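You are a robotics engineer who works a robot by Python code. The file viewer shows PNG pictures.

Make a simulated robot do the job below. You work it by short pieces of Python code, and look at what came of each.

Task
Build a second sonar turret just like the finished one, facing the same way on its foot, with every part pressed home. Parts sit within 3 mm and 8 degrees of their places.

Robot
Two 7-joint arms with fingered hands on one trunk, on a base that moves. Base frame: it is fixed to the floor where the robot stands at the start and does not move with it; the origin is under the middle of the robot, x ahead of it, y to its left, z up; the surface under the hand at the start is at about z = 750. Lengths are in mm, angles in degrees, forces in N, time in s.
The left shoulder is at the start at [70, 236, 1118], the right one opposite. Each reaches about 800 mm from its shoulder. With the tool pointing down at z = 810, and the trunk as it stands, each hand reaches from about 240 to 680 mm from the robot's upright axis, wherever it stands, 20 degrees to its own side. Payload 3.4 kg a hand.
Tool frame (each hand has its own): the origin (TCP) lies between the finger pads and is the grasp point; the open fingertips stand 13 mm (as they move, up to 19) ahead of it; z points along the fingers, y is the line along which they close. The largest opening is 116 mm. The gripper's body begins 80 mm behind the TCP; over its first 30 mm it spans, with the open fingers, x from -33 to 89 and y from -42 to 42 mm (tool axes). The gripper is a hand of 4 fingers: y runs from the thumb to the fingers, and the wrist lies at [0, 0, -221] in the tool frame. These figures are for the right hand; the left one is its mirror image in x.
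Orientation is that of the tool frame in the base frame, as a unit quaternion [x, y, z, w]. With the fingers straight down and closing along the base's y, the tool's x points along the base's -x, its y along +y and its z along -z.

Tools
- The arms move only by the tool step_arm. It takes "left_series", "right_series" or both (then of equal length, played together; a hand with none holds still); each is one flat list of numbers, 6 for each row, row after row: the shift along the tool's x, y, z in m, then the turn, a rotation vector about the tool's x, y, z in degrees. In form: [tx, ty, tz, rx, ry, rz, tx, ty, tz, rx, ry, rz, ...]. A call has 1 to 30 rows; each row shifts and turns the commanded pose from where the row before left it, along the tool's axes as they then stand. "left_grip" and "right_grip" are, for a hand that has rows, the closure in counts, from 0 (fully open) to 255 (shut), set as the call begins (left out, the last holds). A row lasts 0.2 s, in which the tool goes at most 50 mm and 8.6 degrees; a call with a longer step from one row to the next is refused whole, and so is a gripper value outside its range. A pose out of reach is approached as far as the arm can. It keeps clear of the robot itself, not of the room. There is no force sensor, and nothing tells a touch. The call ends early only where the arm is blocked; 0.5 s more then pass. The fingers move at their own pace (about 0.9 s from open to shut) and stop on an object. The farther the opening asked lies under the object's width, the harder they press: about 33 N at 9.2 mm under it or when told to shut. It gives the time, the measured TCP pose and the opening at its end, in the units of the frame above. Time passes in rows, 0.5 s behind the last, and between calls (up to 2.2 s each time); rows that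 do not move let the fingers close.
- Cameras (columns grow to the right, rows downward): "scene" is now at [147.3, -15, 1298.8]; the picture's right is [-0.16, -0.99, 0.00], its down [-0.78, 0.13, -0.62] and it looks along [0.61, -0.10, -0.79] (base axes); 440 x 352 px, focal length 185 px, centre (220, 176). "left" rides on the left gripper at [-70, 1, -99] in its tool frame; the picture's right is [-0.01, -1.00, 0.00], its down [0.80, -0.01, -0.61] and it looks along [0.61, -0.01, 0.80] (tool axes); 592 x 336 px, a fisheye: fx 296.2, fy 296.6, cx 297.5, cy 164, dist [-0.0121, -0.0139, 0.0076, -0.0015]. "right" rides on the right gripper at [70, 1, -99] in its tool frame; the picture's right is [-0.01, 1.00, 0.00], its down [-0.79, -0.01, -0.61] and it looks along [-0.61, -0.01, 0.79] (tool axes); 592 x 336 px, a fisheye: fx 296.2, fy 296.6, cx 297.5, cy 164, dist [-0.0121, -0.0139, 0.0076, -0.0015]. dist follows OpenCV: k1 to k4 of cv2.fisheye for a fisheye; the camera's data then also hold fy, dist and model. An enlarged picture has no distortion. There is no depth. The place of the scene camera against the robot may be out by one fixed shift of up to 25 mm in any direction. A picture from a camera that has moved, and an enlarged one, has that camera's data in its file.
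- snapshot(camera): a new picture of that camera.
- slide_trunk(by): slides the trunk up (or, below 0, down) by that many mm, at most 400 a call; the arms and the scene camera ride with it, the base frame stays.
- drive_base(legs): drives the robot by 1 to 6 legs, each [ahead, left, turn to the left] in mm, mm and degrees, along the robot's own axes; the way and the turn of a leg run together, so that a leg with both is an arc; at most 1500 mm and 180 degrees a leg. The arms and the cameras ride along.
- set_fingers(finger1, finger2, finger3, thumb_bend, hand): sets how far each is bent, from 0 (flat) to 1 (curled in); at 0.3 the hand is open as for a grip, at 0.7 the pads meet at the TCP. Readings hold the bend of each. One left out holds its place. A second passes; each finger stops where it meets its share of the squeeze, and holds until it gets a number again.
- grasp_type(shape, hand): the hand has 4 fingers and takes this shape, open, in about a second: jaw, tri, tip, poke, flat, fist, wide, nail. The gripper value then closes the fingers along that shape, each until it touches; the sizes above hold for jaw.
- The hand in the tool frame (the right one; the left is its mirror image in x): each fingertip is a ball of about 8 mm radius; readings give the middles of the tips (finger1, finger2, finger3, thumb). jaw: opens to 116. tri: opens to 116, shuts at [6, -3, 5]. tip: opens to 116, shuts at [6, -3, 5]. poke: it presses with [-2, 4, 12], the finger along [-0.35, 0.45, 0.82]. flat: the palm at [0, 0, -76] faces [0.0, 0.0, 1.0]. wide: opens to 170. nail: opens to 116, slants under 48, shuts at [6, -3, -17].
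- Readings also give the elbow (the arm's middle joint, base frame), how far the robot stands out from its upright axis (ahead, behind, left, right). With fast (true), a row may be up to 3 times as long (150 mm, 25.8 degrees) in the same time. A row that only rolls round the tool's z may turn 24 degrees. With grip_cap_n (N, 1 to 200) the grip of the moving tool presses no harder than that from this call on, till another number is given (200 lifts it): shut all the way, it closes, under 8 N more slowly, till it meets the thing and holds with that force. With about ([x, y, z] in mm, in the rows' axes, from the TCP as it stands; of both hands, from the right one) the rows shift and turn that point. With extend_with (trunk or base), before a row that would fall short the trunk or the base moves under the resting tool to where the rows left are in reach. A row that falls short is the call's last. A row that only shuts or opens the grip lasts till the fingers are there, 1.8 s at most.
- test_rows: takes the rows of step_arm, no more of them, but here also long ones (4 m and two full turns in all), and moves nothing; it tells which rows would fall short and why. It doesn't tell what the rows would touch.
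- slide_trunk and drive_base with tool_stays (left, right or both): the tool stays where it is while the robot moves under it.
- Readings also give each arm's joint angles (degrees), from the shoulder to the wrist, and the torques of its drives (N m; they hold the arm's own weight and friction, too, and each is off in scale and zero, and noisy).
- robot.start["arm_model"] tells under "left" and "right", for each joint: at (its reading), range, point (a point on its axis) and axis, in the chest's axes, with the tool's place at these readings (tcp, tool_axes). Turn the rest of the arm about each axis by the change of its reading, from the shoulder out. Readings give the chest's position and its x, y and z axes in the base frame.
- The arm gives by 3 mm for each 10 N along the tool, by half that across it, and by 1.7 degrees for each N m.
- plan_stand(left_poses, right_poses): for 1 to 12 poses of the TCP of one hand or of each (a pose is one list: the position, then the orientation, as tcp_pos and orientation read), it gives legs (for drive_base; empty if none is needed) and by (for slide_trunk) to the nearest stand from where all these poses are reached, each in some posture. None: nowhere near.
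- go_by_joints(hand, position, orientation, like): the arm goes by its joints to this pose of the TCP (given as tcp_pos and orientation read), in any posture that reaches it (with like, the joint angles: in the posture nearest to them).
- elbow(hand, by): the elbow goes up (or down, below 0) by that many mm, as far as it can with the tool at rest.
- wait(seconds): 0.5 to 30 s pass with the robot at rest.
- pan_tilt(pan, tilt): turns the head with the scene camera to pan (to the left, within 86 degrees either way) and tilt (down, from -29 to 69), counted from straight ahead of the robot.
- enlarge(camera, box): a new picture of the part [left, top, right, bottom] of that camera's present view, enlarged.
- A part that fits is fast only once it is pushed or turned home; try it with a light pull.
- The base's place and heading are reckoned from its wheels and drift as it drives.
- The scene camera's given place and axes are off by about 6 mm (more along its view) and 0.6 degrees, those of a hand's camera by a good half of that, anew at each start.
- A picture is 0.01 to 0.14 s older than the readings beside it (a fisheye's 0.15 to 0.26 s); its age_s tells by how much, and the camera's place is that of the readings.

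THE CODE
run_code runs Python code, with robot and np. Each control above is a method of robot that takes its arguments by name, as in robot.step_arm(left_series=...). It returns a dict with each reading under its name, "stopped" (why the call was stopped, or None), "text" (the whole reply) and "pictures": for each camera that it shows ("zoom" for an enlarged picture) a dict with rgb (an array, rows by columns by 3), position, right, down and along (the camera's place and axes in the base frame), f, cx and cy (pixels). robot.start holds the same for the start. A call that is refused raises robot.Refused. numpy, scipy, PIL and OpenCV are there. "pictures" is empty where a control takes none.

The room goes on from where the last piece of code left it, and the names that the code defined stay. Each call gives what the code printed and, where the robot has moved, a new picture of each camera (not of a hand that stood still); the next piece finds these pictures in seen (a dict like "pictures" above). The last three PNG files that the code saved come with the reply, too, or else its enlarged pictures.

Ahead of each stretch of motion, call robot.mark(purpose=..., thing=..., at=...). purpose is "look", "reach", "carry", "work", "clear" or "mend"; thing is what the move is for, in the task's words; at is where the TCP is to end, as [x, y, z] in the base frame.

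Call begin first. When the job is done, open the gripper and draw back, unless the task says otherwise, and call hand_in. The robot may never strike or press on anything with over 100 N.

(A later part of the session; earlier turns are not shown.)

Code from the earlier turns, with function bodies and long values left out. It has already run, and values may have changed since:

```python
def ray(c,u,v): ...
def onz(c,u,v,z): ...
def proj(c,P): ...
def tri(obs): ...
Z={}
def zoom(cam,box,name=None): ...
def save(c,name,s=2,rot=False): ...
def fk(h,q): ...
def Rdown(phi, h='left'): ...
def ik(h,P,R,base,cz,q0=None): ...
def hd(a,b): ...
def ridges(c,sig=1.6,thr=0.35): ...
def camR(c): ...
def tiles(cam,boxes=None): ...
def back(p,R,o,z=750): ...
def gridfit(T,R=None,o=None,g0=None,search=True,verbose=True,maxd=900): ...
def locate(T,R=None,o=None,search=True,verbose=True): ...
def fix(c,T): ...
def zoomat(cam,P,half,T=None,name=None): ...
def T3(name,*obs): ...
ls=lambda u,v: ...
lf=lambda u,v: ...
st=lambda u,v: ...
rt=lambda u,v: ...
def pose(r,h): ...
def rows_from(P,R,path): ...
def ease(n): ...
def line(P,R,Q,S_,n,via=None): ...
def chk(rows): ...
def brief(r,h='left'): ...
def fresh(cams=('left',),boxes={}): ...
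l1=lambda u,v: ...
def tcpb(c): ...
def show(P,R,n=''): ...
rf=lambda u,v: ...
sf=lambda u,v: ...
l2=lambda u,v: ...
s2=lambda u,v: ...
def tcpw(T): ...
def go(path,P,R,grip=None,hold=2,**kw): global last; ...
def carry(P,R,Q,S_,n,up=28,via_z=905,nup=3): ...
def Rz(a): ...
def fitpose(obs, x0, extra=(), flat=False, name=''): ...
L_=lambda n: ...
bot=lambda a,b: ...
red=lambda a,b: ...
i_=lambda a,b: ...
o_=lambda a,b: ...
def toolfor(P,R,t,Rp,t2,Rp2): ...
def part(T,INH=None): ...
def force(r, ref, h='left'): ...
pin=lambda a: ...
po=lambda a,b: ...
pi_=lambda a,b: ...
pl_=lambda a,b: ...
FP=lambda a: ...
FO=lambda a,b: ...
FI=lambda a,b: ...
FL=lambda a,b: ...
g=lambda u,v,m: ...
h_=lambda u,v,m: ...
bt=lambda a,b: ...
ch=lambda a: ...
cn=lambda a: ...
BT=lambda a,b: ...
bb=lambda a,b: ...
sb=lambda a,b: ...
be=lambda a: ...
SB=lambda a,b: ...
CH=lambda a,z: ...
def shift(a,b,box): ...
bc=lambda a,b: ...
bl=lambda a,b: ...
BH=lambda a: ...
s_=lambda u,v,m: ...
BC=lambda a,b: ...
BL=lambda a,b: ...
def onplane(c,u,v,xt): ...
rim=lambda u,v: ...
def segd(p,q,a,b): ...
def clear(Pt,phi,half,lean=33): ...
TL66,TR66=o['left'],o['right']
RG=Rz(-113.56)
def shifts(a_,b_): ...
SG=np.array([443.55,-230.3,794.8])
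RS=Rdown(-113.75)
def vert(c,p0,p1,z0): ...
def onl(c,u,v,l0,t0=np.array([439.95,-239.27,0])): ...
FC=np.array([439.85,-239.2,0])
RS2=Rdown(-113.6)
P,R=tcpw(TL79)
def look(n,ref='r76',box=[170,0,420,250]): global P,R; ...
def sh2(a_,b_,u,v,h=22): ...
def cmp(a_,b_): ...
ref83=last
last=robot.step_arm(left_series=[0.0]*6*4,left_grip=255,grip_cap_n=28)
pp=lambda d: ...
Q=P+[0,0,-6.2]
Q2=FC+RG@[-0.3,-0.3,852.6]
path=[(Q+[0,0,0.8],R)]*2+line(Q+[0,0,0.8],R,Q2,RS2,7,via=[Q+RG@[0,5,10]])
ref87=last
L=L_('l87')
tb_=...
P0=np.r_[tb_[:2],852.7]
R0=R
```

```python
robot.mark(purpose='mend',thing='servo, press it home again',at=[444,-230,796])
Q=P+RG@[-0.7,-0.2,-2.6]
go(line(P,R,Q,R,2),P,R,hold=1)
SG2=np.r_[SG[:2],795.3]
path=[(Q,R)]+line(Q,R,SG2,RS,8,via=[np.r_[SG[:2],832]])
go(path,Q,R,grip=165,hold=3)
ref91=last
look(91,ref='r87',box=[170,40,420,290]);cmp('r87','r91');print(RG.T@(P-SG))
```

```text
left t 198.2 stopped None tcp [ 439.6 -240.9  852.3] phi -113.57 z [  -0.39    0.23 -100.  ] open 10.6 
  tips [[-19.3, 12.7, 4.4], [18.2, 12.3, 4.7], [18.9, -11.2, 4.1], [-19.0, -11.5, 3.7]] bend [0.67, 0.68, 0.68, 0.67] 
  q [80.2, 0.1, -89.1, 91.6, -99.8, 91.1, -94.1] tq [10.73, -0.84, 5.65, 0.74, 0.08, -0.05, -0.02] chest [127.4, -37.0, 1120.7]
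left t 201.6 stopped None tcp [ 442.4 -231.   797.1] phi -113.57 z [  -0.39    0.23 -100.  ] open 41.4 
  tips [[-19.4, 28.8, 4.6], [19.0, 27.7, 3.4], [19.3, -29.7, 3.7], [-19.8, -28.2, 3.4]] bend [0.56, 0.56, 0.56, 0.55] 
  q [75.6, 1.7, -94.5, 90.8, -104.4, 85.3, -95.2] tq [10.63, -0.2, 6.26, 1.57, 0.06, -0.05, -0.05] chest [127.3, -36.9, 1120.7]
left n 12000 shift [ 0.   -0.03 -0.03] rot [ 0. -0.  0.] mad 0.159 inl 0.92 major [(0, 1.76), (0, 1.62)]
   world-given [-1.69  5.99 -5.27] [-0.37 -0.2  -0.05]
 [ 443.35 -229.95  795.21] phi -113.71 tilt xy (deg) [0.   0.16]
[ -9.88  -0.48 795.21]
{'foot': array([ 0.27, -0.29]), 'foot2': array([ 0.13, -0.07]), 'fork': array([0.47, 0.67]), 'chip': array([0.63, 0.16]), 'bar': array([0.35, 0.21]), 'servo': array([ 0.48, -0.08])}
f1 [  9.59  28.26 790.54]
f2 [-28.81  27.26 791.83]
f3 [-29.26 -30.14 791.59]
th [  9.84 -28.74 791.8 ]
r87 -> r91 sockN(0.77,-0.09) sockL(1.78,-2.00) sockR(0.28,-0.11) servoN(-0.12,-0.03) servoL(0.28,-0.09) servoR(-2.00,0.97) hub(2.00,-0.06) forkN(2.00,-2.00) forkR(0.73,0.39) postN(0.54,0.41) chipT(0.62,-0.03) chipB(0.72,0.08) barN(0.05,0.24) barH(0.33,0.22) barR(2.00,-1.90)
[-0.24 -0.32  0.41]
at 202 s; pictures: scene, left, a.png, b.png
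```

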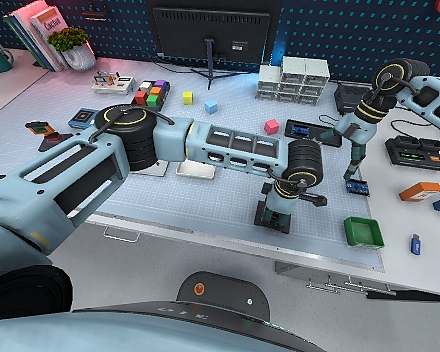

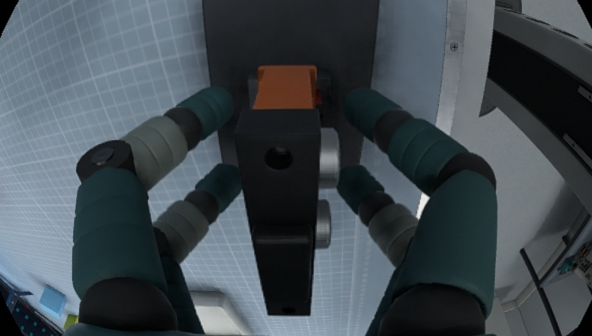

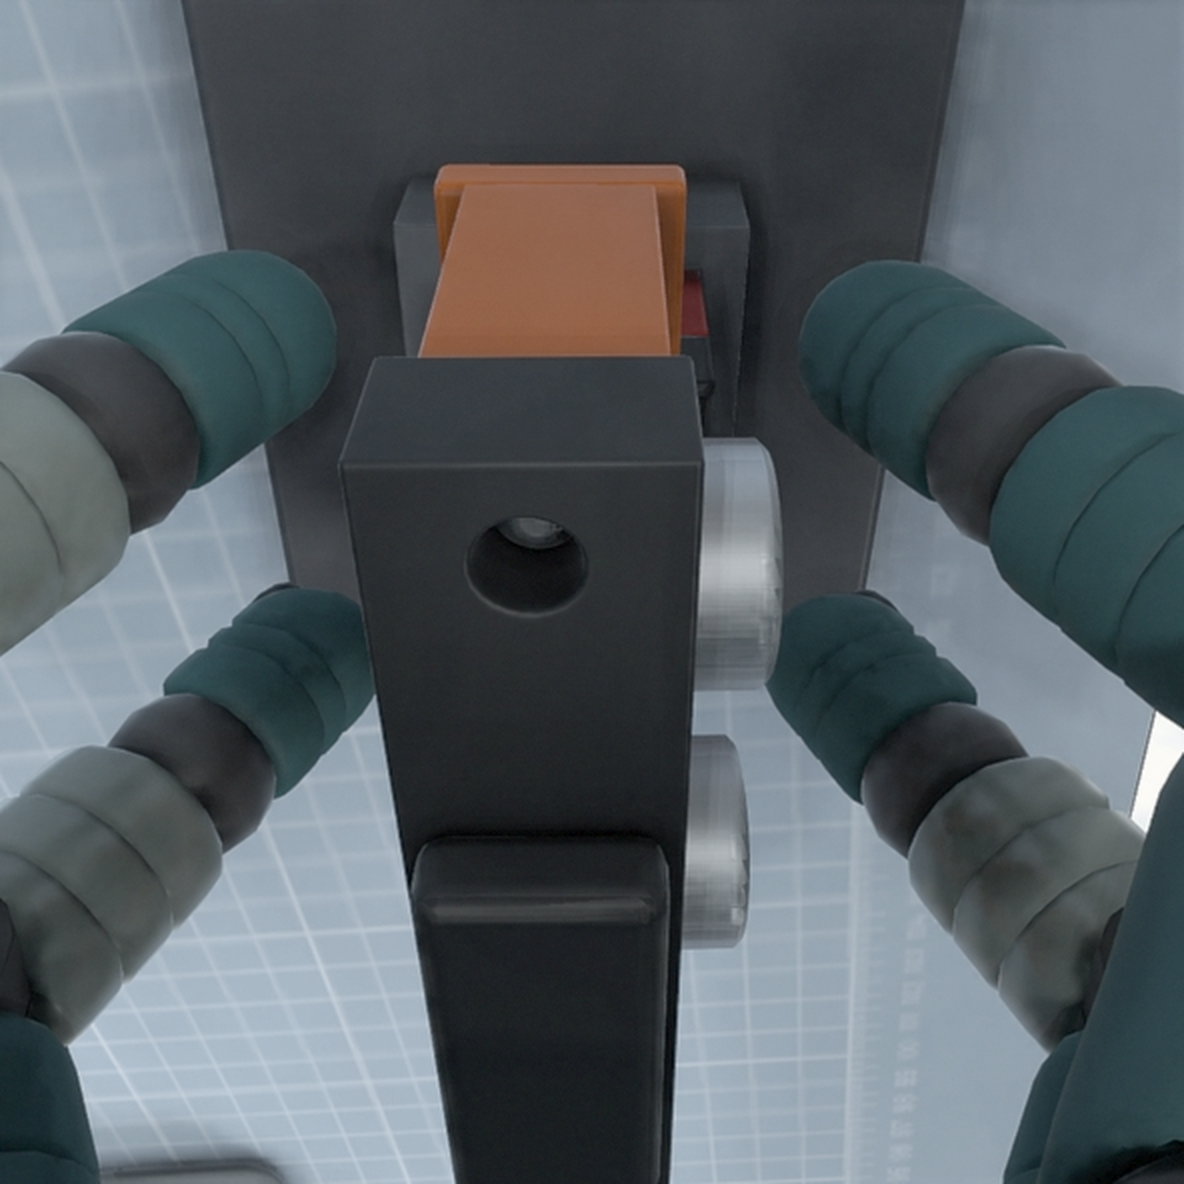

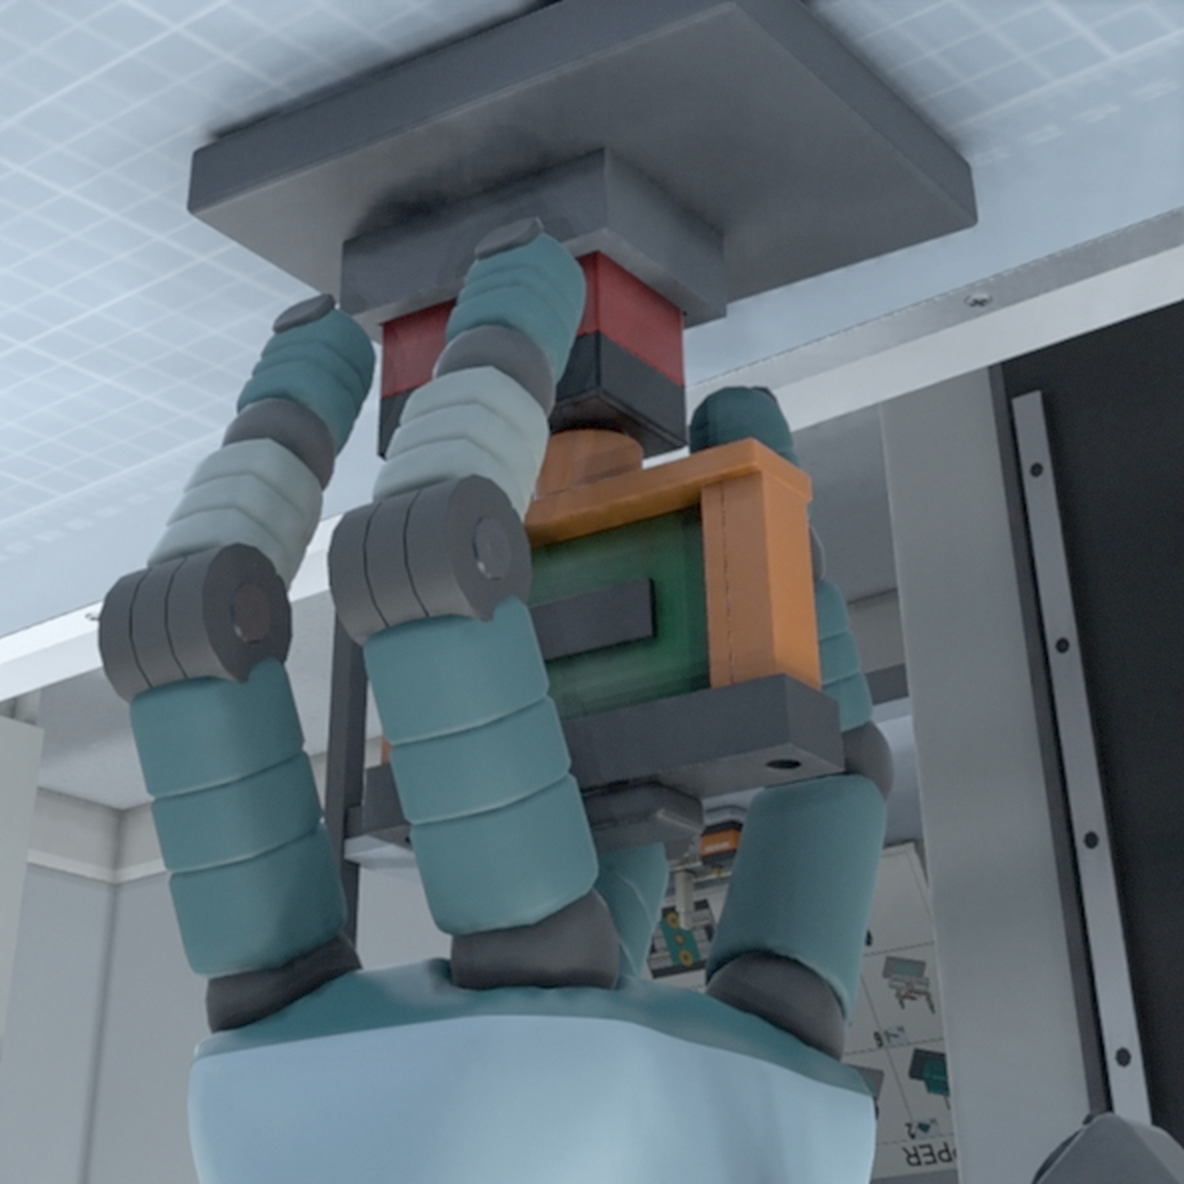

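```python
robot.mark(purpose='work',thing='servo, press it home',at=[443,-230,794])
P0=P+RG@[0.1,0.15,0.2];R0=R
go([(P0,R0)]*6,P,R,grip=255,hold=0,grip_cap_n=27);force(last,ref91)
go([pp(d) for d in (1.5,3.5,5.5,7.5,9.5)],P0,R0,hold=3);force(last,ref91)
FT=dict(sockF=(604,150),sockR=(724,316),foot=(970,168),forkR=(809,476),postN=(765,475),chipT=(652,580),chipB=(655,636),barN=(786,677),barH=(783,764))
look(92,ref='r91',box=[170,40,420,290]);cmp('r91','r92');print(RG.T@(P-SG))
```

```text
left t 204.2 stopped None tcp [ 442.5 -231.1  796.9] phi -113.57 z [  -0.39    0.23 -100.  ] open 21.6 
  tips [[-19.3, 17.0, 4.4], [19.3, 16.9, 4.0], [19.2, -17.4, 4.1], [-18.9, -17.2, 3.5]] bend [0.64, 0.64, 0.64, 0.63] 
  q [75.6, 1.7, -94.5, 90.8, -104.5, 85.3, -95.2] tq [11.22, -0.97, 6.15, 1.49, 0.1, -0.06, -0.02] chest [127.4, -37.0, 1120.7]
force on tool ~ [ 0.21  0.77 -0.5 ]
left t 205.9 stopped None tcp [ 442.1 -232.3  794.2] phi -113.83 z [   0.05   -0.44 -100.  ] open 21.9 
  tips [[-17.8, 15.8, 4.4], [19.3, 15.7, 3.8], [19.2, -17.4, 4.1], [-18.9, -17.2, 3.5]] bend [0.64, 0.65, 0.64, 0.62] 
  q [75.5, 1.4, -94.7, 90.3, -104.7, 85.0, -95.3] tq [4.87, -0.89, -0.06, 0.59, 0.38, -0.7, -0.03] chest [126.2, -35.1, 1120.5]
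force on tool ~ [ 2.26  3.28 20.3 ]
left n 12000 shift [ 0.01  0.01 -0.01] rot [ 0. -0.  0.] mad 0.153 inl 0.92 major [(0, 1.81), (0, 1.59)]
   world-given [-2.05  5.57 -5.25] [-0.35 -0.15  0.04]
 [ 443.31 -230.53  793.94] phi -113.66 tilt xy (deg) [ 0.28 -0.07]
[ -9.33  -0.29 793.94]
{'foot': array([-0.15, -0.61]), 'foot2': array([ 0.06, -0.4 ]), 'fork': array([ 0.41, -0.25]), 'chip': array([ 0.07, -0.48]), 'bar': array([ 0.15, -0.42]), 'servo': array([ 6.76, -3.19])}
f1 [  8.5  15.5 789.6]
f2 [-28.6   15.46 790.23]
f3 [-28.56 -17.64 789.77]
th [  9.54 -17.51 790.34]
r91 -> r92 sockF(-0.01,-0.57) sockR(-0.06,-0.41) foot(0.12,-0.31) forkR(0.20,-0.71) postN(0.29,-0.56) chipT(0.11,-0.31) chipB(0.06,-0.33) barN(0.18,-0.53) barH(0.17,-0.43)
[ 0.31 -0.13 -0.86]
at 206 s; pictures: scene, left, a.png, b.png
```

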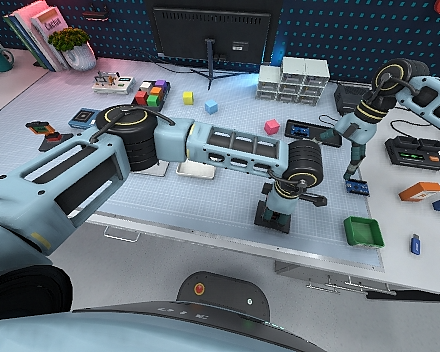

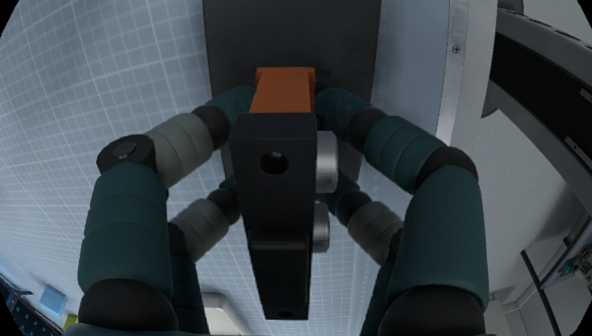

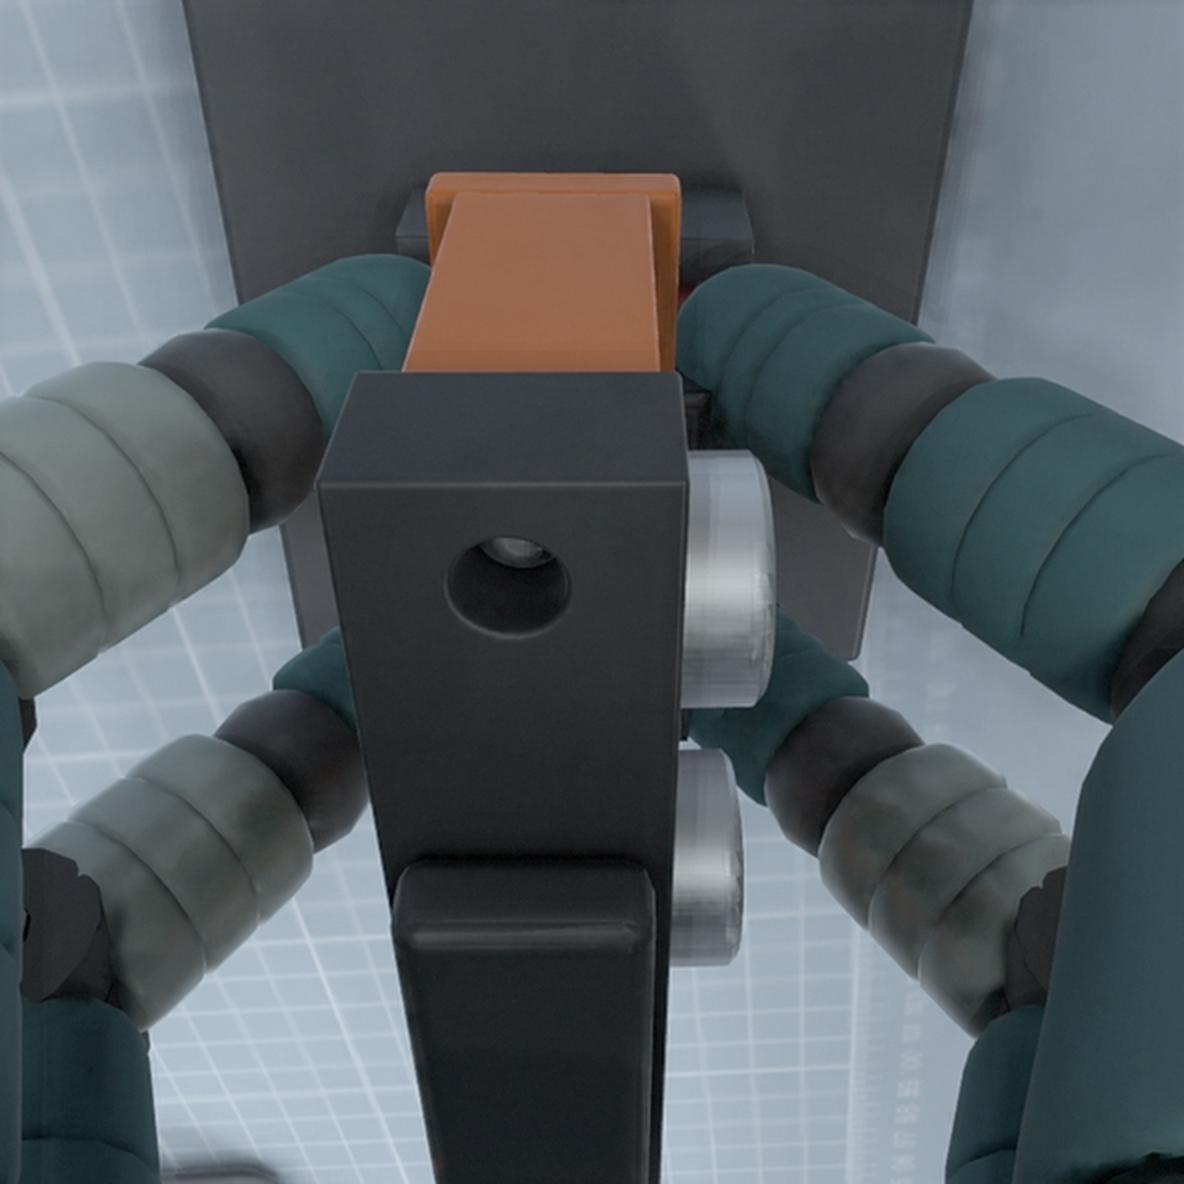

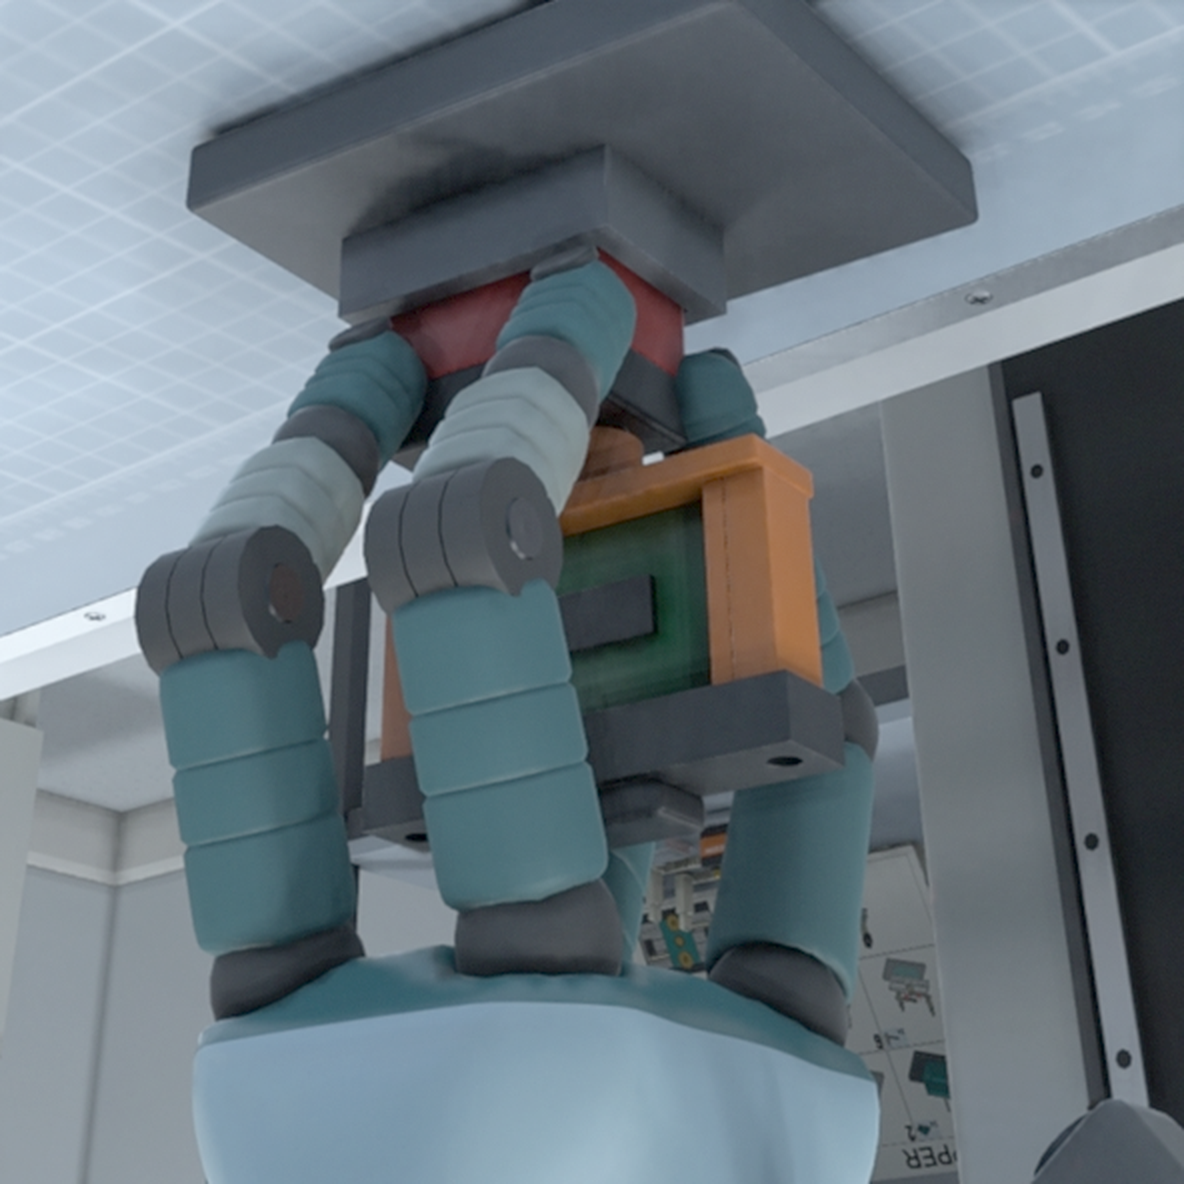

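```python
go([pp(d) for d in (6.5,3,0.5,-0.7)],*pp(9.5),hold=4);force(last,ref91)
look(93,ref='r91',box=[170,40,420,290]);cmp('r91','r93');cmp('r92','r93');print(RG.T@(P-SG))
```

```text
left t 207.8 stopped None tcp [ 443.5 -231.8  795.8] phi -113.83 z [  -0.06   -0.28 -100.  ] open 21.9 
  tips [[-17.8, 15.8, 4.4], [19.3, 15.7, 3.8], [19.2, -17.4, 4.1], [-18.9, -17.2, 3.5]] bend [0.64, 0.65, 0.64, 0.62] 
  q [75.7, 1.5, -94.7, 90.8, -104.6, 85.2, -95.0] tq [12.05, -1.71, 7.57, 1.5, 0.21, -0.21, -0.06] chest [128.7, -35.8, 1120.5]
force on tool ~ [ 0.44  2.16 -3.42]
left n 12000 shift [-0.    0.02  0.01] rot [-0.  0. -0.] mad 0.155 inl 0.92 major [(0, 1.79), (0, 1.56)]
   world-given [-1.99  4.54 -5.64] [-0.35 -0.15  0.03]
 [ 443.39 -230.48  794.67] phi -113.66 tilt xy (deg) [0.17 0.1 ]
[ -9.41  -0.25 794.67]
{'foot': array([ 0.  , -0.09]), 'foot2': array([ 0.05, -0.08]), 'fork': array([ 0.27, -0.16]), 'chip': array([ 0.17, -0.11]), 'bar': array([ 0.22, -0.13]), 'servo': array([ 6.76, -2.29])}
f1 [  8.4   15.53 790.26]
f2 [-28.69  15.49 790.96]
f3 [-28.65 -17.61 790.59]
th [  9.45 -17.47 791.08]
r91 -> r93 sockF(0.15,-0.13) sockR(-0.15,-0.04) foot(0.10,0.04) forkR(0.18,-0.40) postN(0.33,-0.33) chipT(0.16,-0.16) chipB(0.18,-0.02) barN(0.20,-0.14) barH(0.22,-0.14)
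r92 -> r93 sockF(0.21,0.45) sockR(0.09,0.28) foot(-0.02,0.35) forkR(-0.01,0.35) postN(0.07,0.27) chipT(0.06,0.20) chipB(0.14,0.29) barN(0.04,0.38) barH(0.04,0.29)
[ 0.23 -0.08 -0.13]
at 208 s; pictures: scene, a.png, b.png
```

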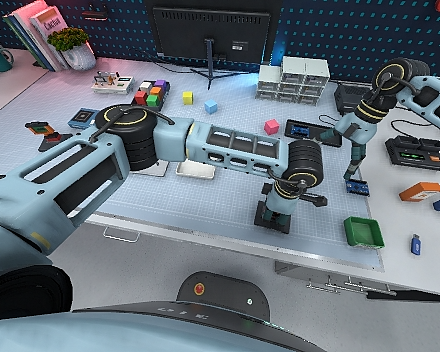

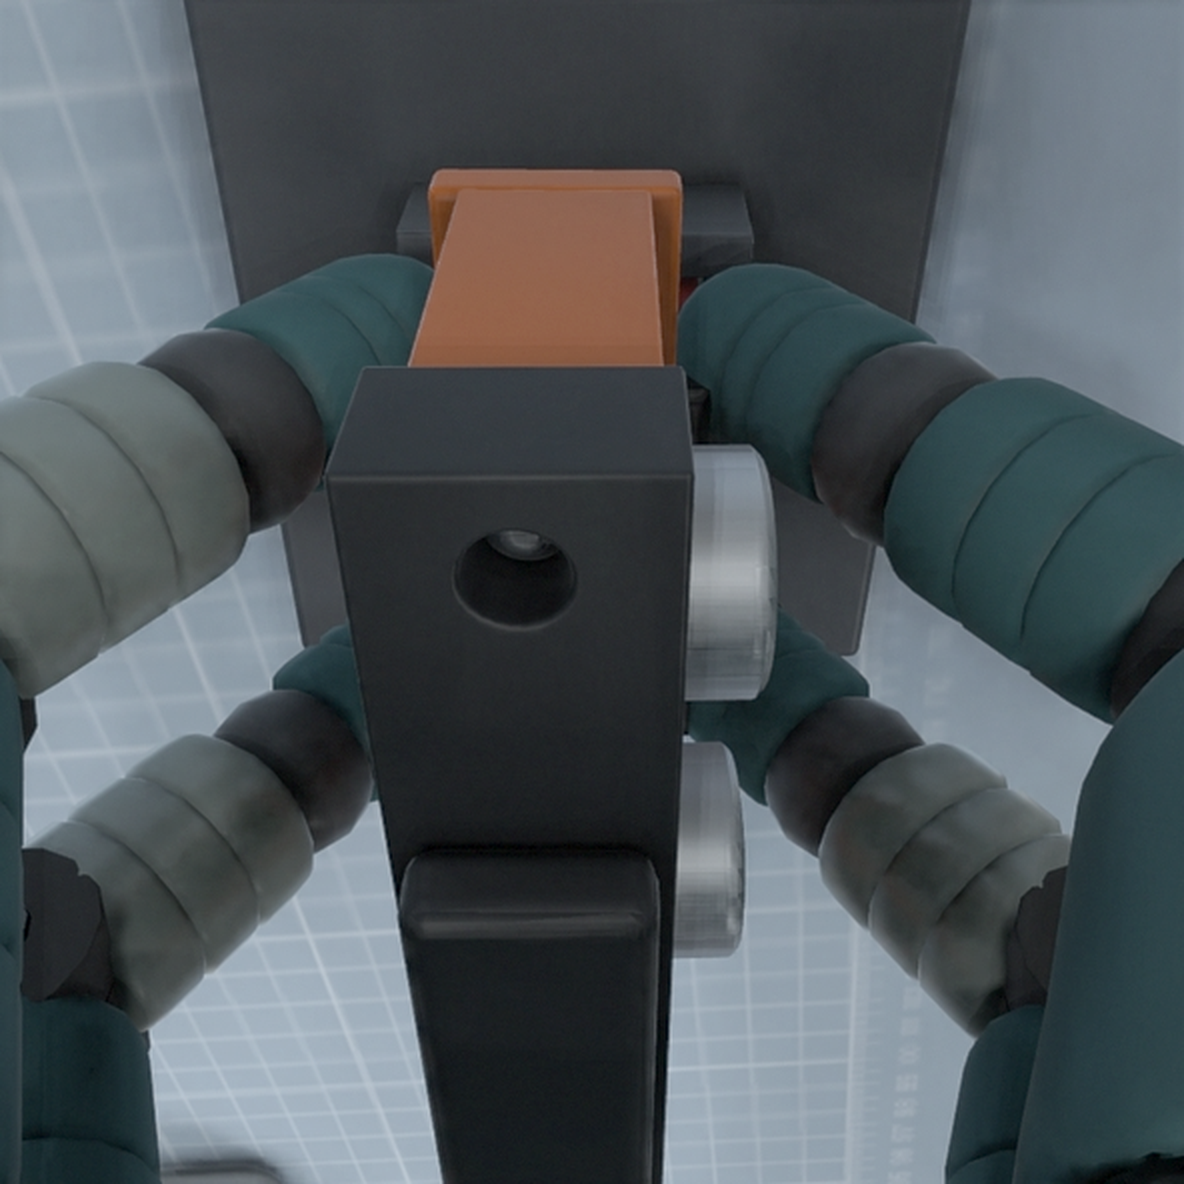

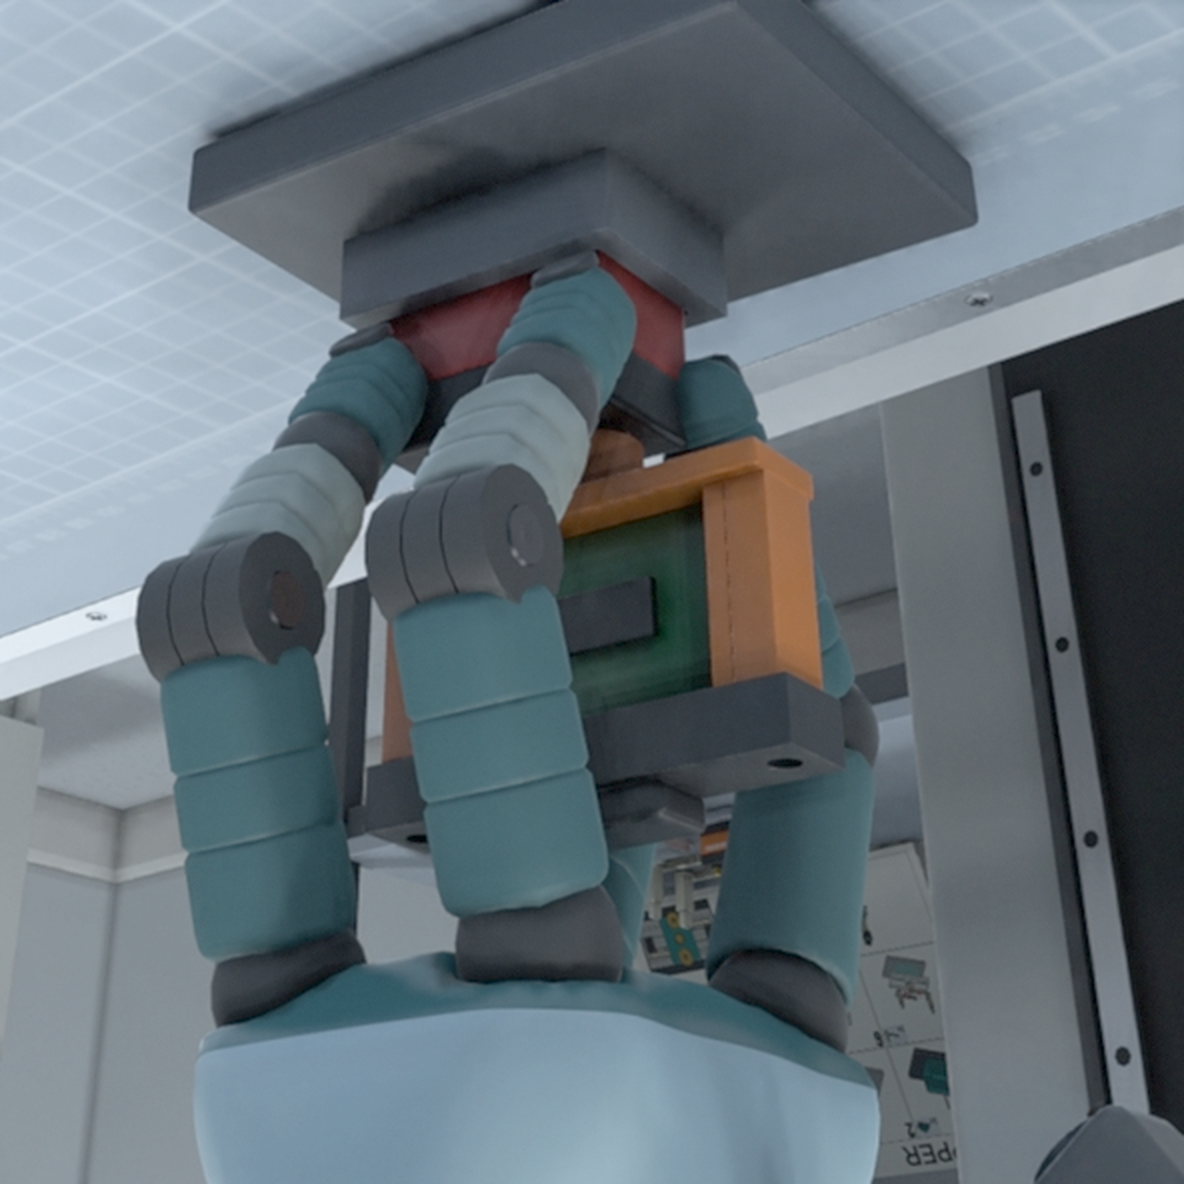

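```python
Qe=np.array([465,-110,945.])
robot.mark(purpose='clear',thing='finished second sonar turret',at=[float(x) for x in Qe])
go([pp(0.6),pp(1.2)],*pp(-0.7),hold=0)
A_,R_=pp(1.2)
M=A_+[0,0,60]
path=[(A_,R_)]*2+[(A_+[0,0,z],R_) for z in (4,16,36,60)]+line(M,R_,Qe,Rdown(-100),9,via=[M+[0,0,75]])[1:]
print(chk(rows_from(A_,R_,path)));print([ (RG.T@(X-FC)).round() for X,_ in path])
go(path,A_,R_,grip=0)
robot.snapshot(camera='right')
c=zoomat('right',[440,-239,815],70,TR66,'r94');save((255*(c['rgb']/255.)**.6).astype(np.uint8),'b.png',2,rot=True)
cmp('r93','r94')
o=fresh(('scene',));TS94=o['scene']
c=zoomat('scene',[440,-239,805],26,TS94,'s94');save((255*(c['rgb']/255.)**.6).astype(np.uint8),'a.png',3)
```

```text
left t 208.5 stopped None tcp [ 443.5 -231.8  795.8] phi -113.67 z [  -0.28    0.06 -100.  ] open 21.9 
  tips [[-17.8, 15.8, 4.4], [19.3, 15.7, 3.8], [19.2, -17.4, 4.1], [-18.9, -17.2, 3.5]] bend [0.64, 0.65, 0.64, 0.62] 
  q [75.6, 1.7, -94.0, 91.0, -104.6, 85.9, -95.0] tq [11.74, -1.48, 6.72, 1.96, -0.16, -0.05, 0.01] chest [128.3, -36.9, 1117.8]
(14, np.float64(24.9), np.float64(2.2))
[array([-10.,  -0., 794.]), array([-10.,  -0., 794.]), array([-10.,  -0., 798.]), array([-10.,  -0., 810.]), array([-10.,  -0., 830.]), array([-10.,  -0., 854.]), array([-13.,  -1., 877.]), array([-19.,  -3., 892.]), array([-31.,  -5., 907.]), array([-49., -10., 921.]), array([-70., -15., 931.]), array([-94., -20., 938.]), array([-114.,  -25.,  943.]), array([-128.,  -29.,  945.])]
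left t 213.0 stopped None tcp [ 465.3 -112.   946.3] phi -100.14 z [ -1.07  -0.9  -99.99] open 115.8 
  tips [[-18.9, 66.5, 5.2], [19.2, 66.3, 5.4], [19.8, -65.3, 4.5], [-17.3, -66.5, 5.2]] bend [0.3, 0.3, 0.3, 0.3] 
  q [87.7, 27.2, -78.9, 119.0, -86.7, 99.1, -80.0] tq [9.67, 0.53, 5.61, 0.16, 0.04, 0.02, -0.05] chest [129.0, -34.9, 1120.2]
r93 -> r94 sockF(0.10,0.26) sockR(0.19,-0.03) foot(0.31,0.09) forkR(0.33,-0.01) postN(0.30,0.18) chipT(0.25,0.29) chipB(0.19,-0.11) barN(1.35,0.11) barH(0.23,0.08)
scene n 12000 shift [0.02 0.01 0.02] rot [-0.  0. -0.] mad 0.178 inl 0.90 major [(0, 1.85), (0, 1.64)]
   world-given [ 6.46 -4.22 -3.29] [ 0.37 -0.39 -0.15]
at 213 s; pictures: scene, left, b.png, a.png
```

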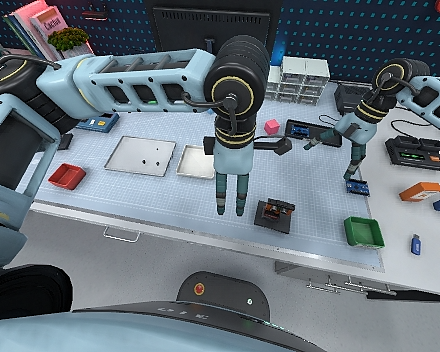

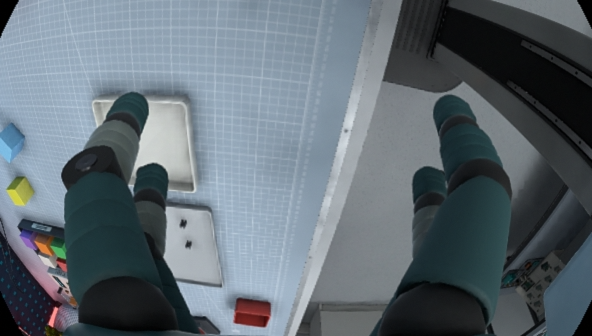

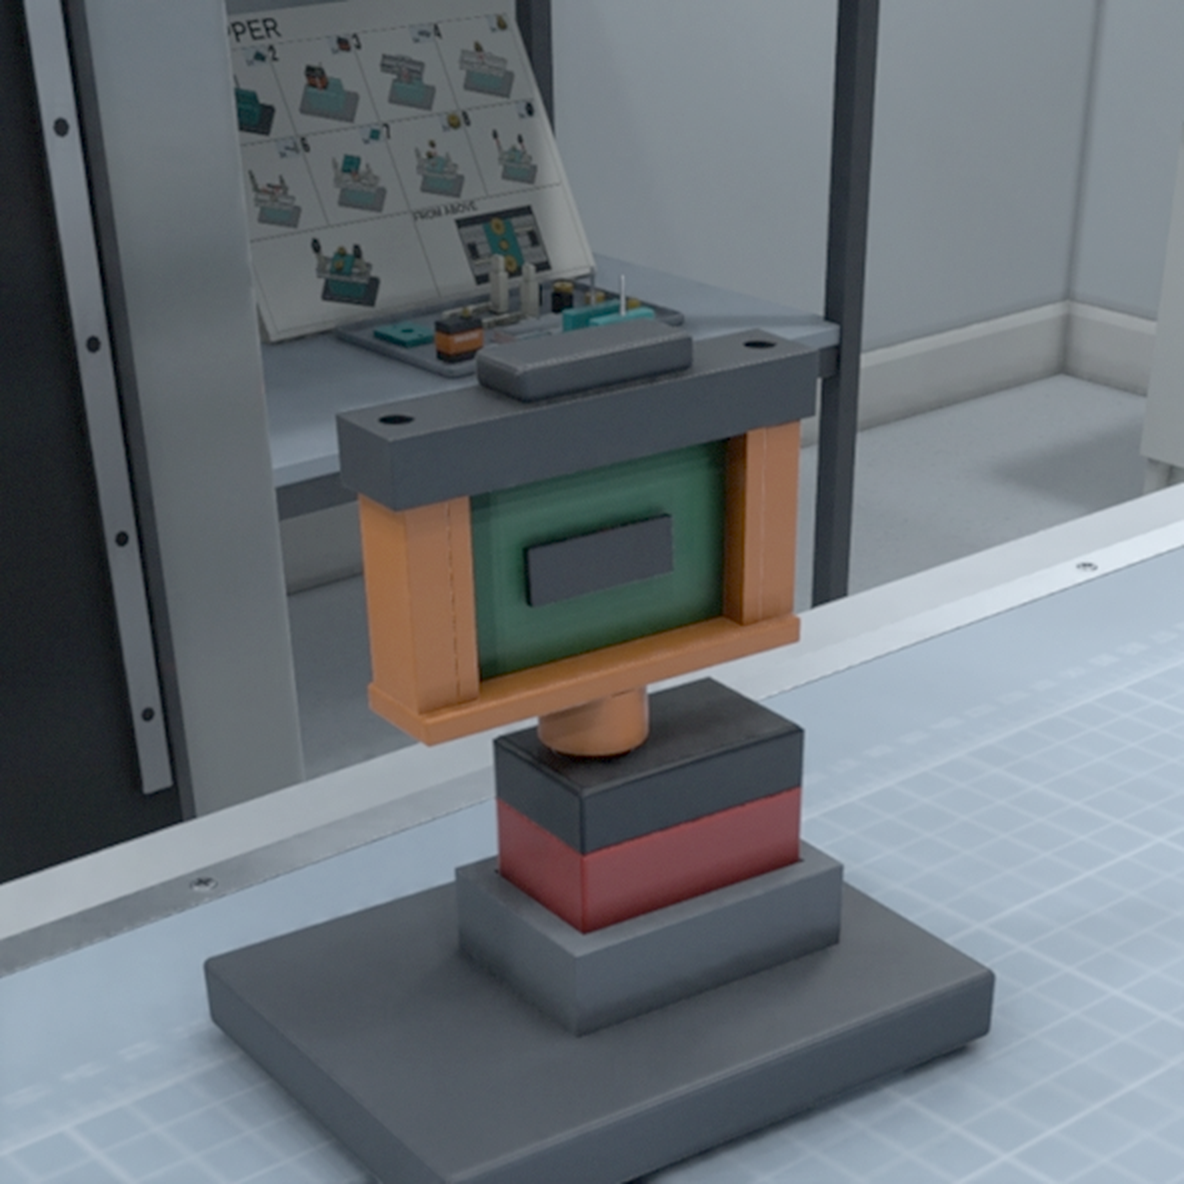

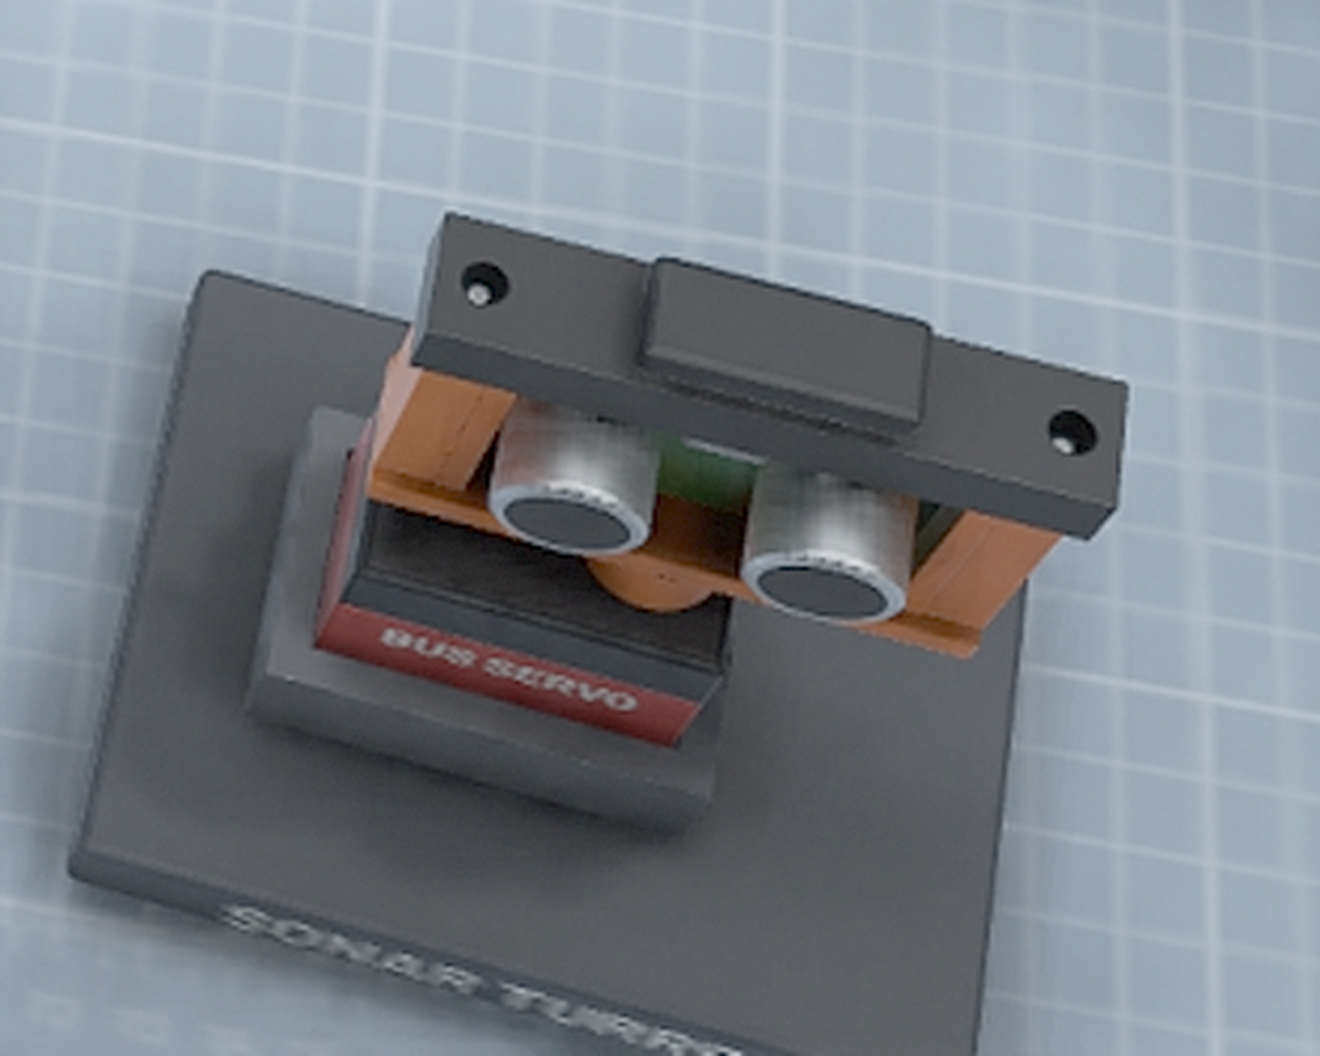

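```python
c=Z['s2_fin'];k=600/440
pt=lambda u,v,z:onz(c,(u-1200)/k,(v-600)/k,z)
dz=3.3
hd_=lambda A,B:np.degrees(np.arctan2(*(B-A)[1::-1]))
h1,h2=pt(1254,696,851+dz),pt(1467,682,851+dz)
f1,f2=pt(1388,1010,764+dz),pt(1727,978,764+dz)
s1,s2=pt(1494,916,777.2+dz),pt(1665,901,777.2+dz)
print('finished: bar %.1f foot %.1f socket %.1f  hole spacing %.1f'%(hd_(h1,h2),hd_(f1,f2),hd_(s1,s2),np.linalg.norm(h1-h2)))
u=(f2-f1)/np.linalg.norm(f2-f1);n=np.cross([0,0,1],u);m=(h1+h2)/2-f1
print('  bar middle from foot corner: along %.1f of %.1f, across %.1f'%(m@u,np.linalg.norm(f2-f1),m@n))
c=Z['r94'];pr=lambda u,v,z:onz(c,(1184-u)/2,(1184-v)/2,z)
h1,h2=pr(396,420,851),pr(759,345,851);f2=pr(995,971,764);f1=pr(447,1178,764);f0=pr(204,962,764)
s1,s2=pr(577,958,777.2),pr(843,868,777.2)
print('mine: bar %.1f foot %.1f socket %.1f hole spacing %.1f'%(hd_(h1,h2),hd_(f1,f2),hd_(s1,s2),np.linalg.norm(h1-h2)))
c=Z['s94'];ps=lambda u,v,z:onz(c,u/3,v/3,z)
h1,h2=ps(1072,433,851),ps(485,285,851);g1,g2=ps(205,270,764),ps(68,860,764)
u=(h2-h1)/58;print('mine (scene): bar %.1f, foot %.1f, spacing %.1f'%(hd_(h1,h2),hd_(g1,g2)-90,np.linalg.norm(h1-h2)),'bar middle from foot corner',RG.T@((h1+h2)/2-g1))
r=robot.snapshot(camera='scene');save(r['pictures']['scene'],'a.png',3)
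```

```text
finished: bar -91.3 foot -89.4 socket -89.8  hole spacing 57.7
  bar middle from foot corner: along 48.3 of 98.9, across 37.3
mine: bar 67.3 foot 65.9 socket 66.1 hole spacing 58.5
mine (scene): bar 67.3, foot 65.5, spacing 58.0 bar middle from foot corner [ 49.64 -36.92  87.  ]
at 213 s; pictures: a.png
```

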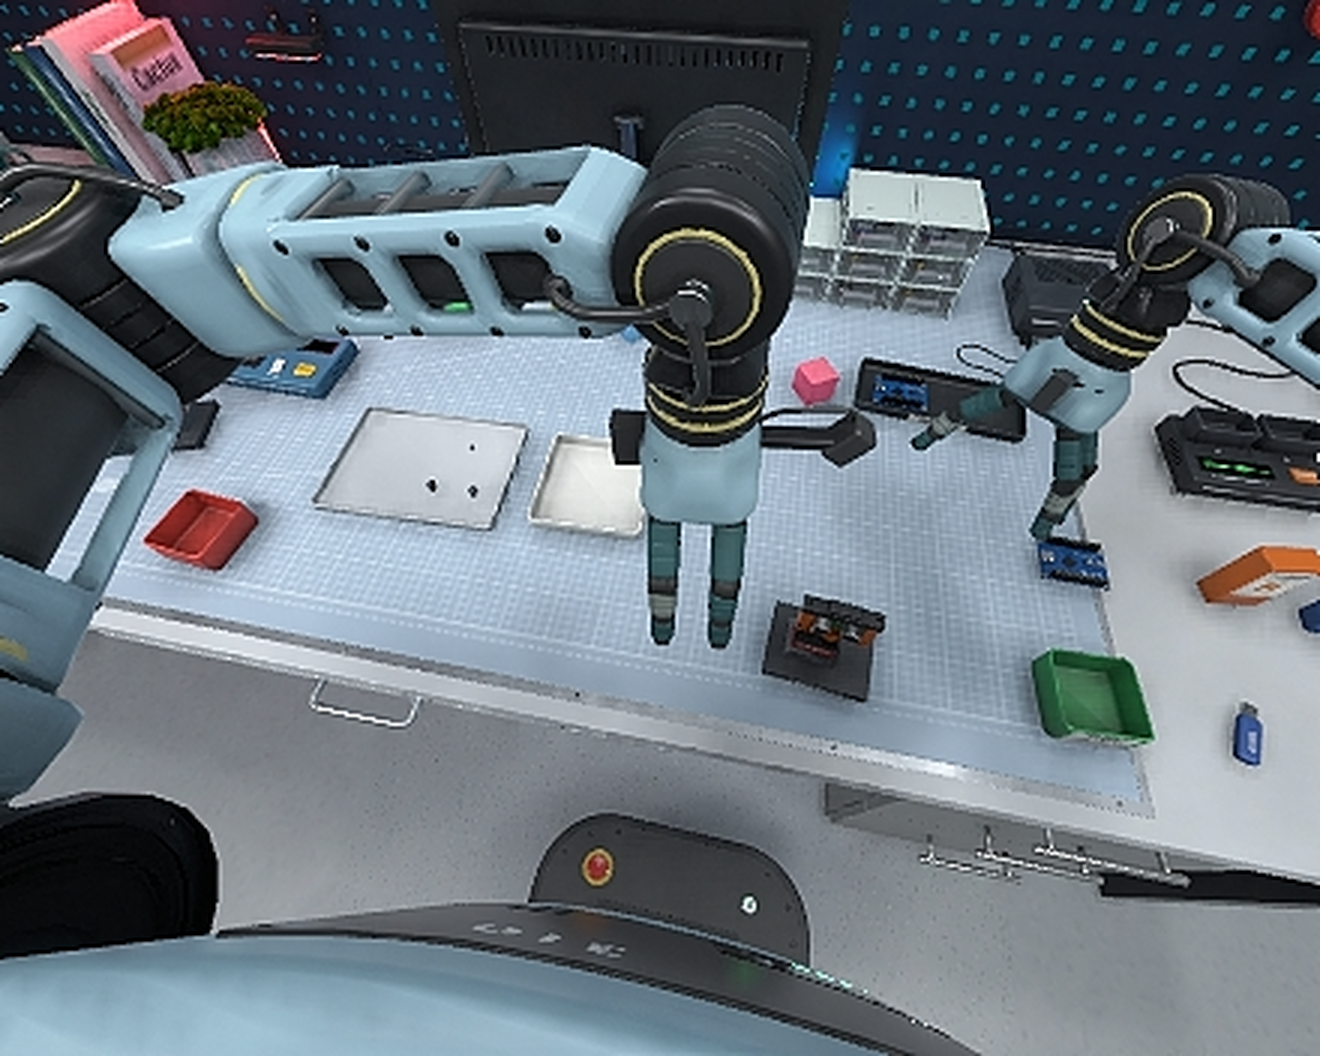

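Request:
hand_in()

```text
Handed in.
```

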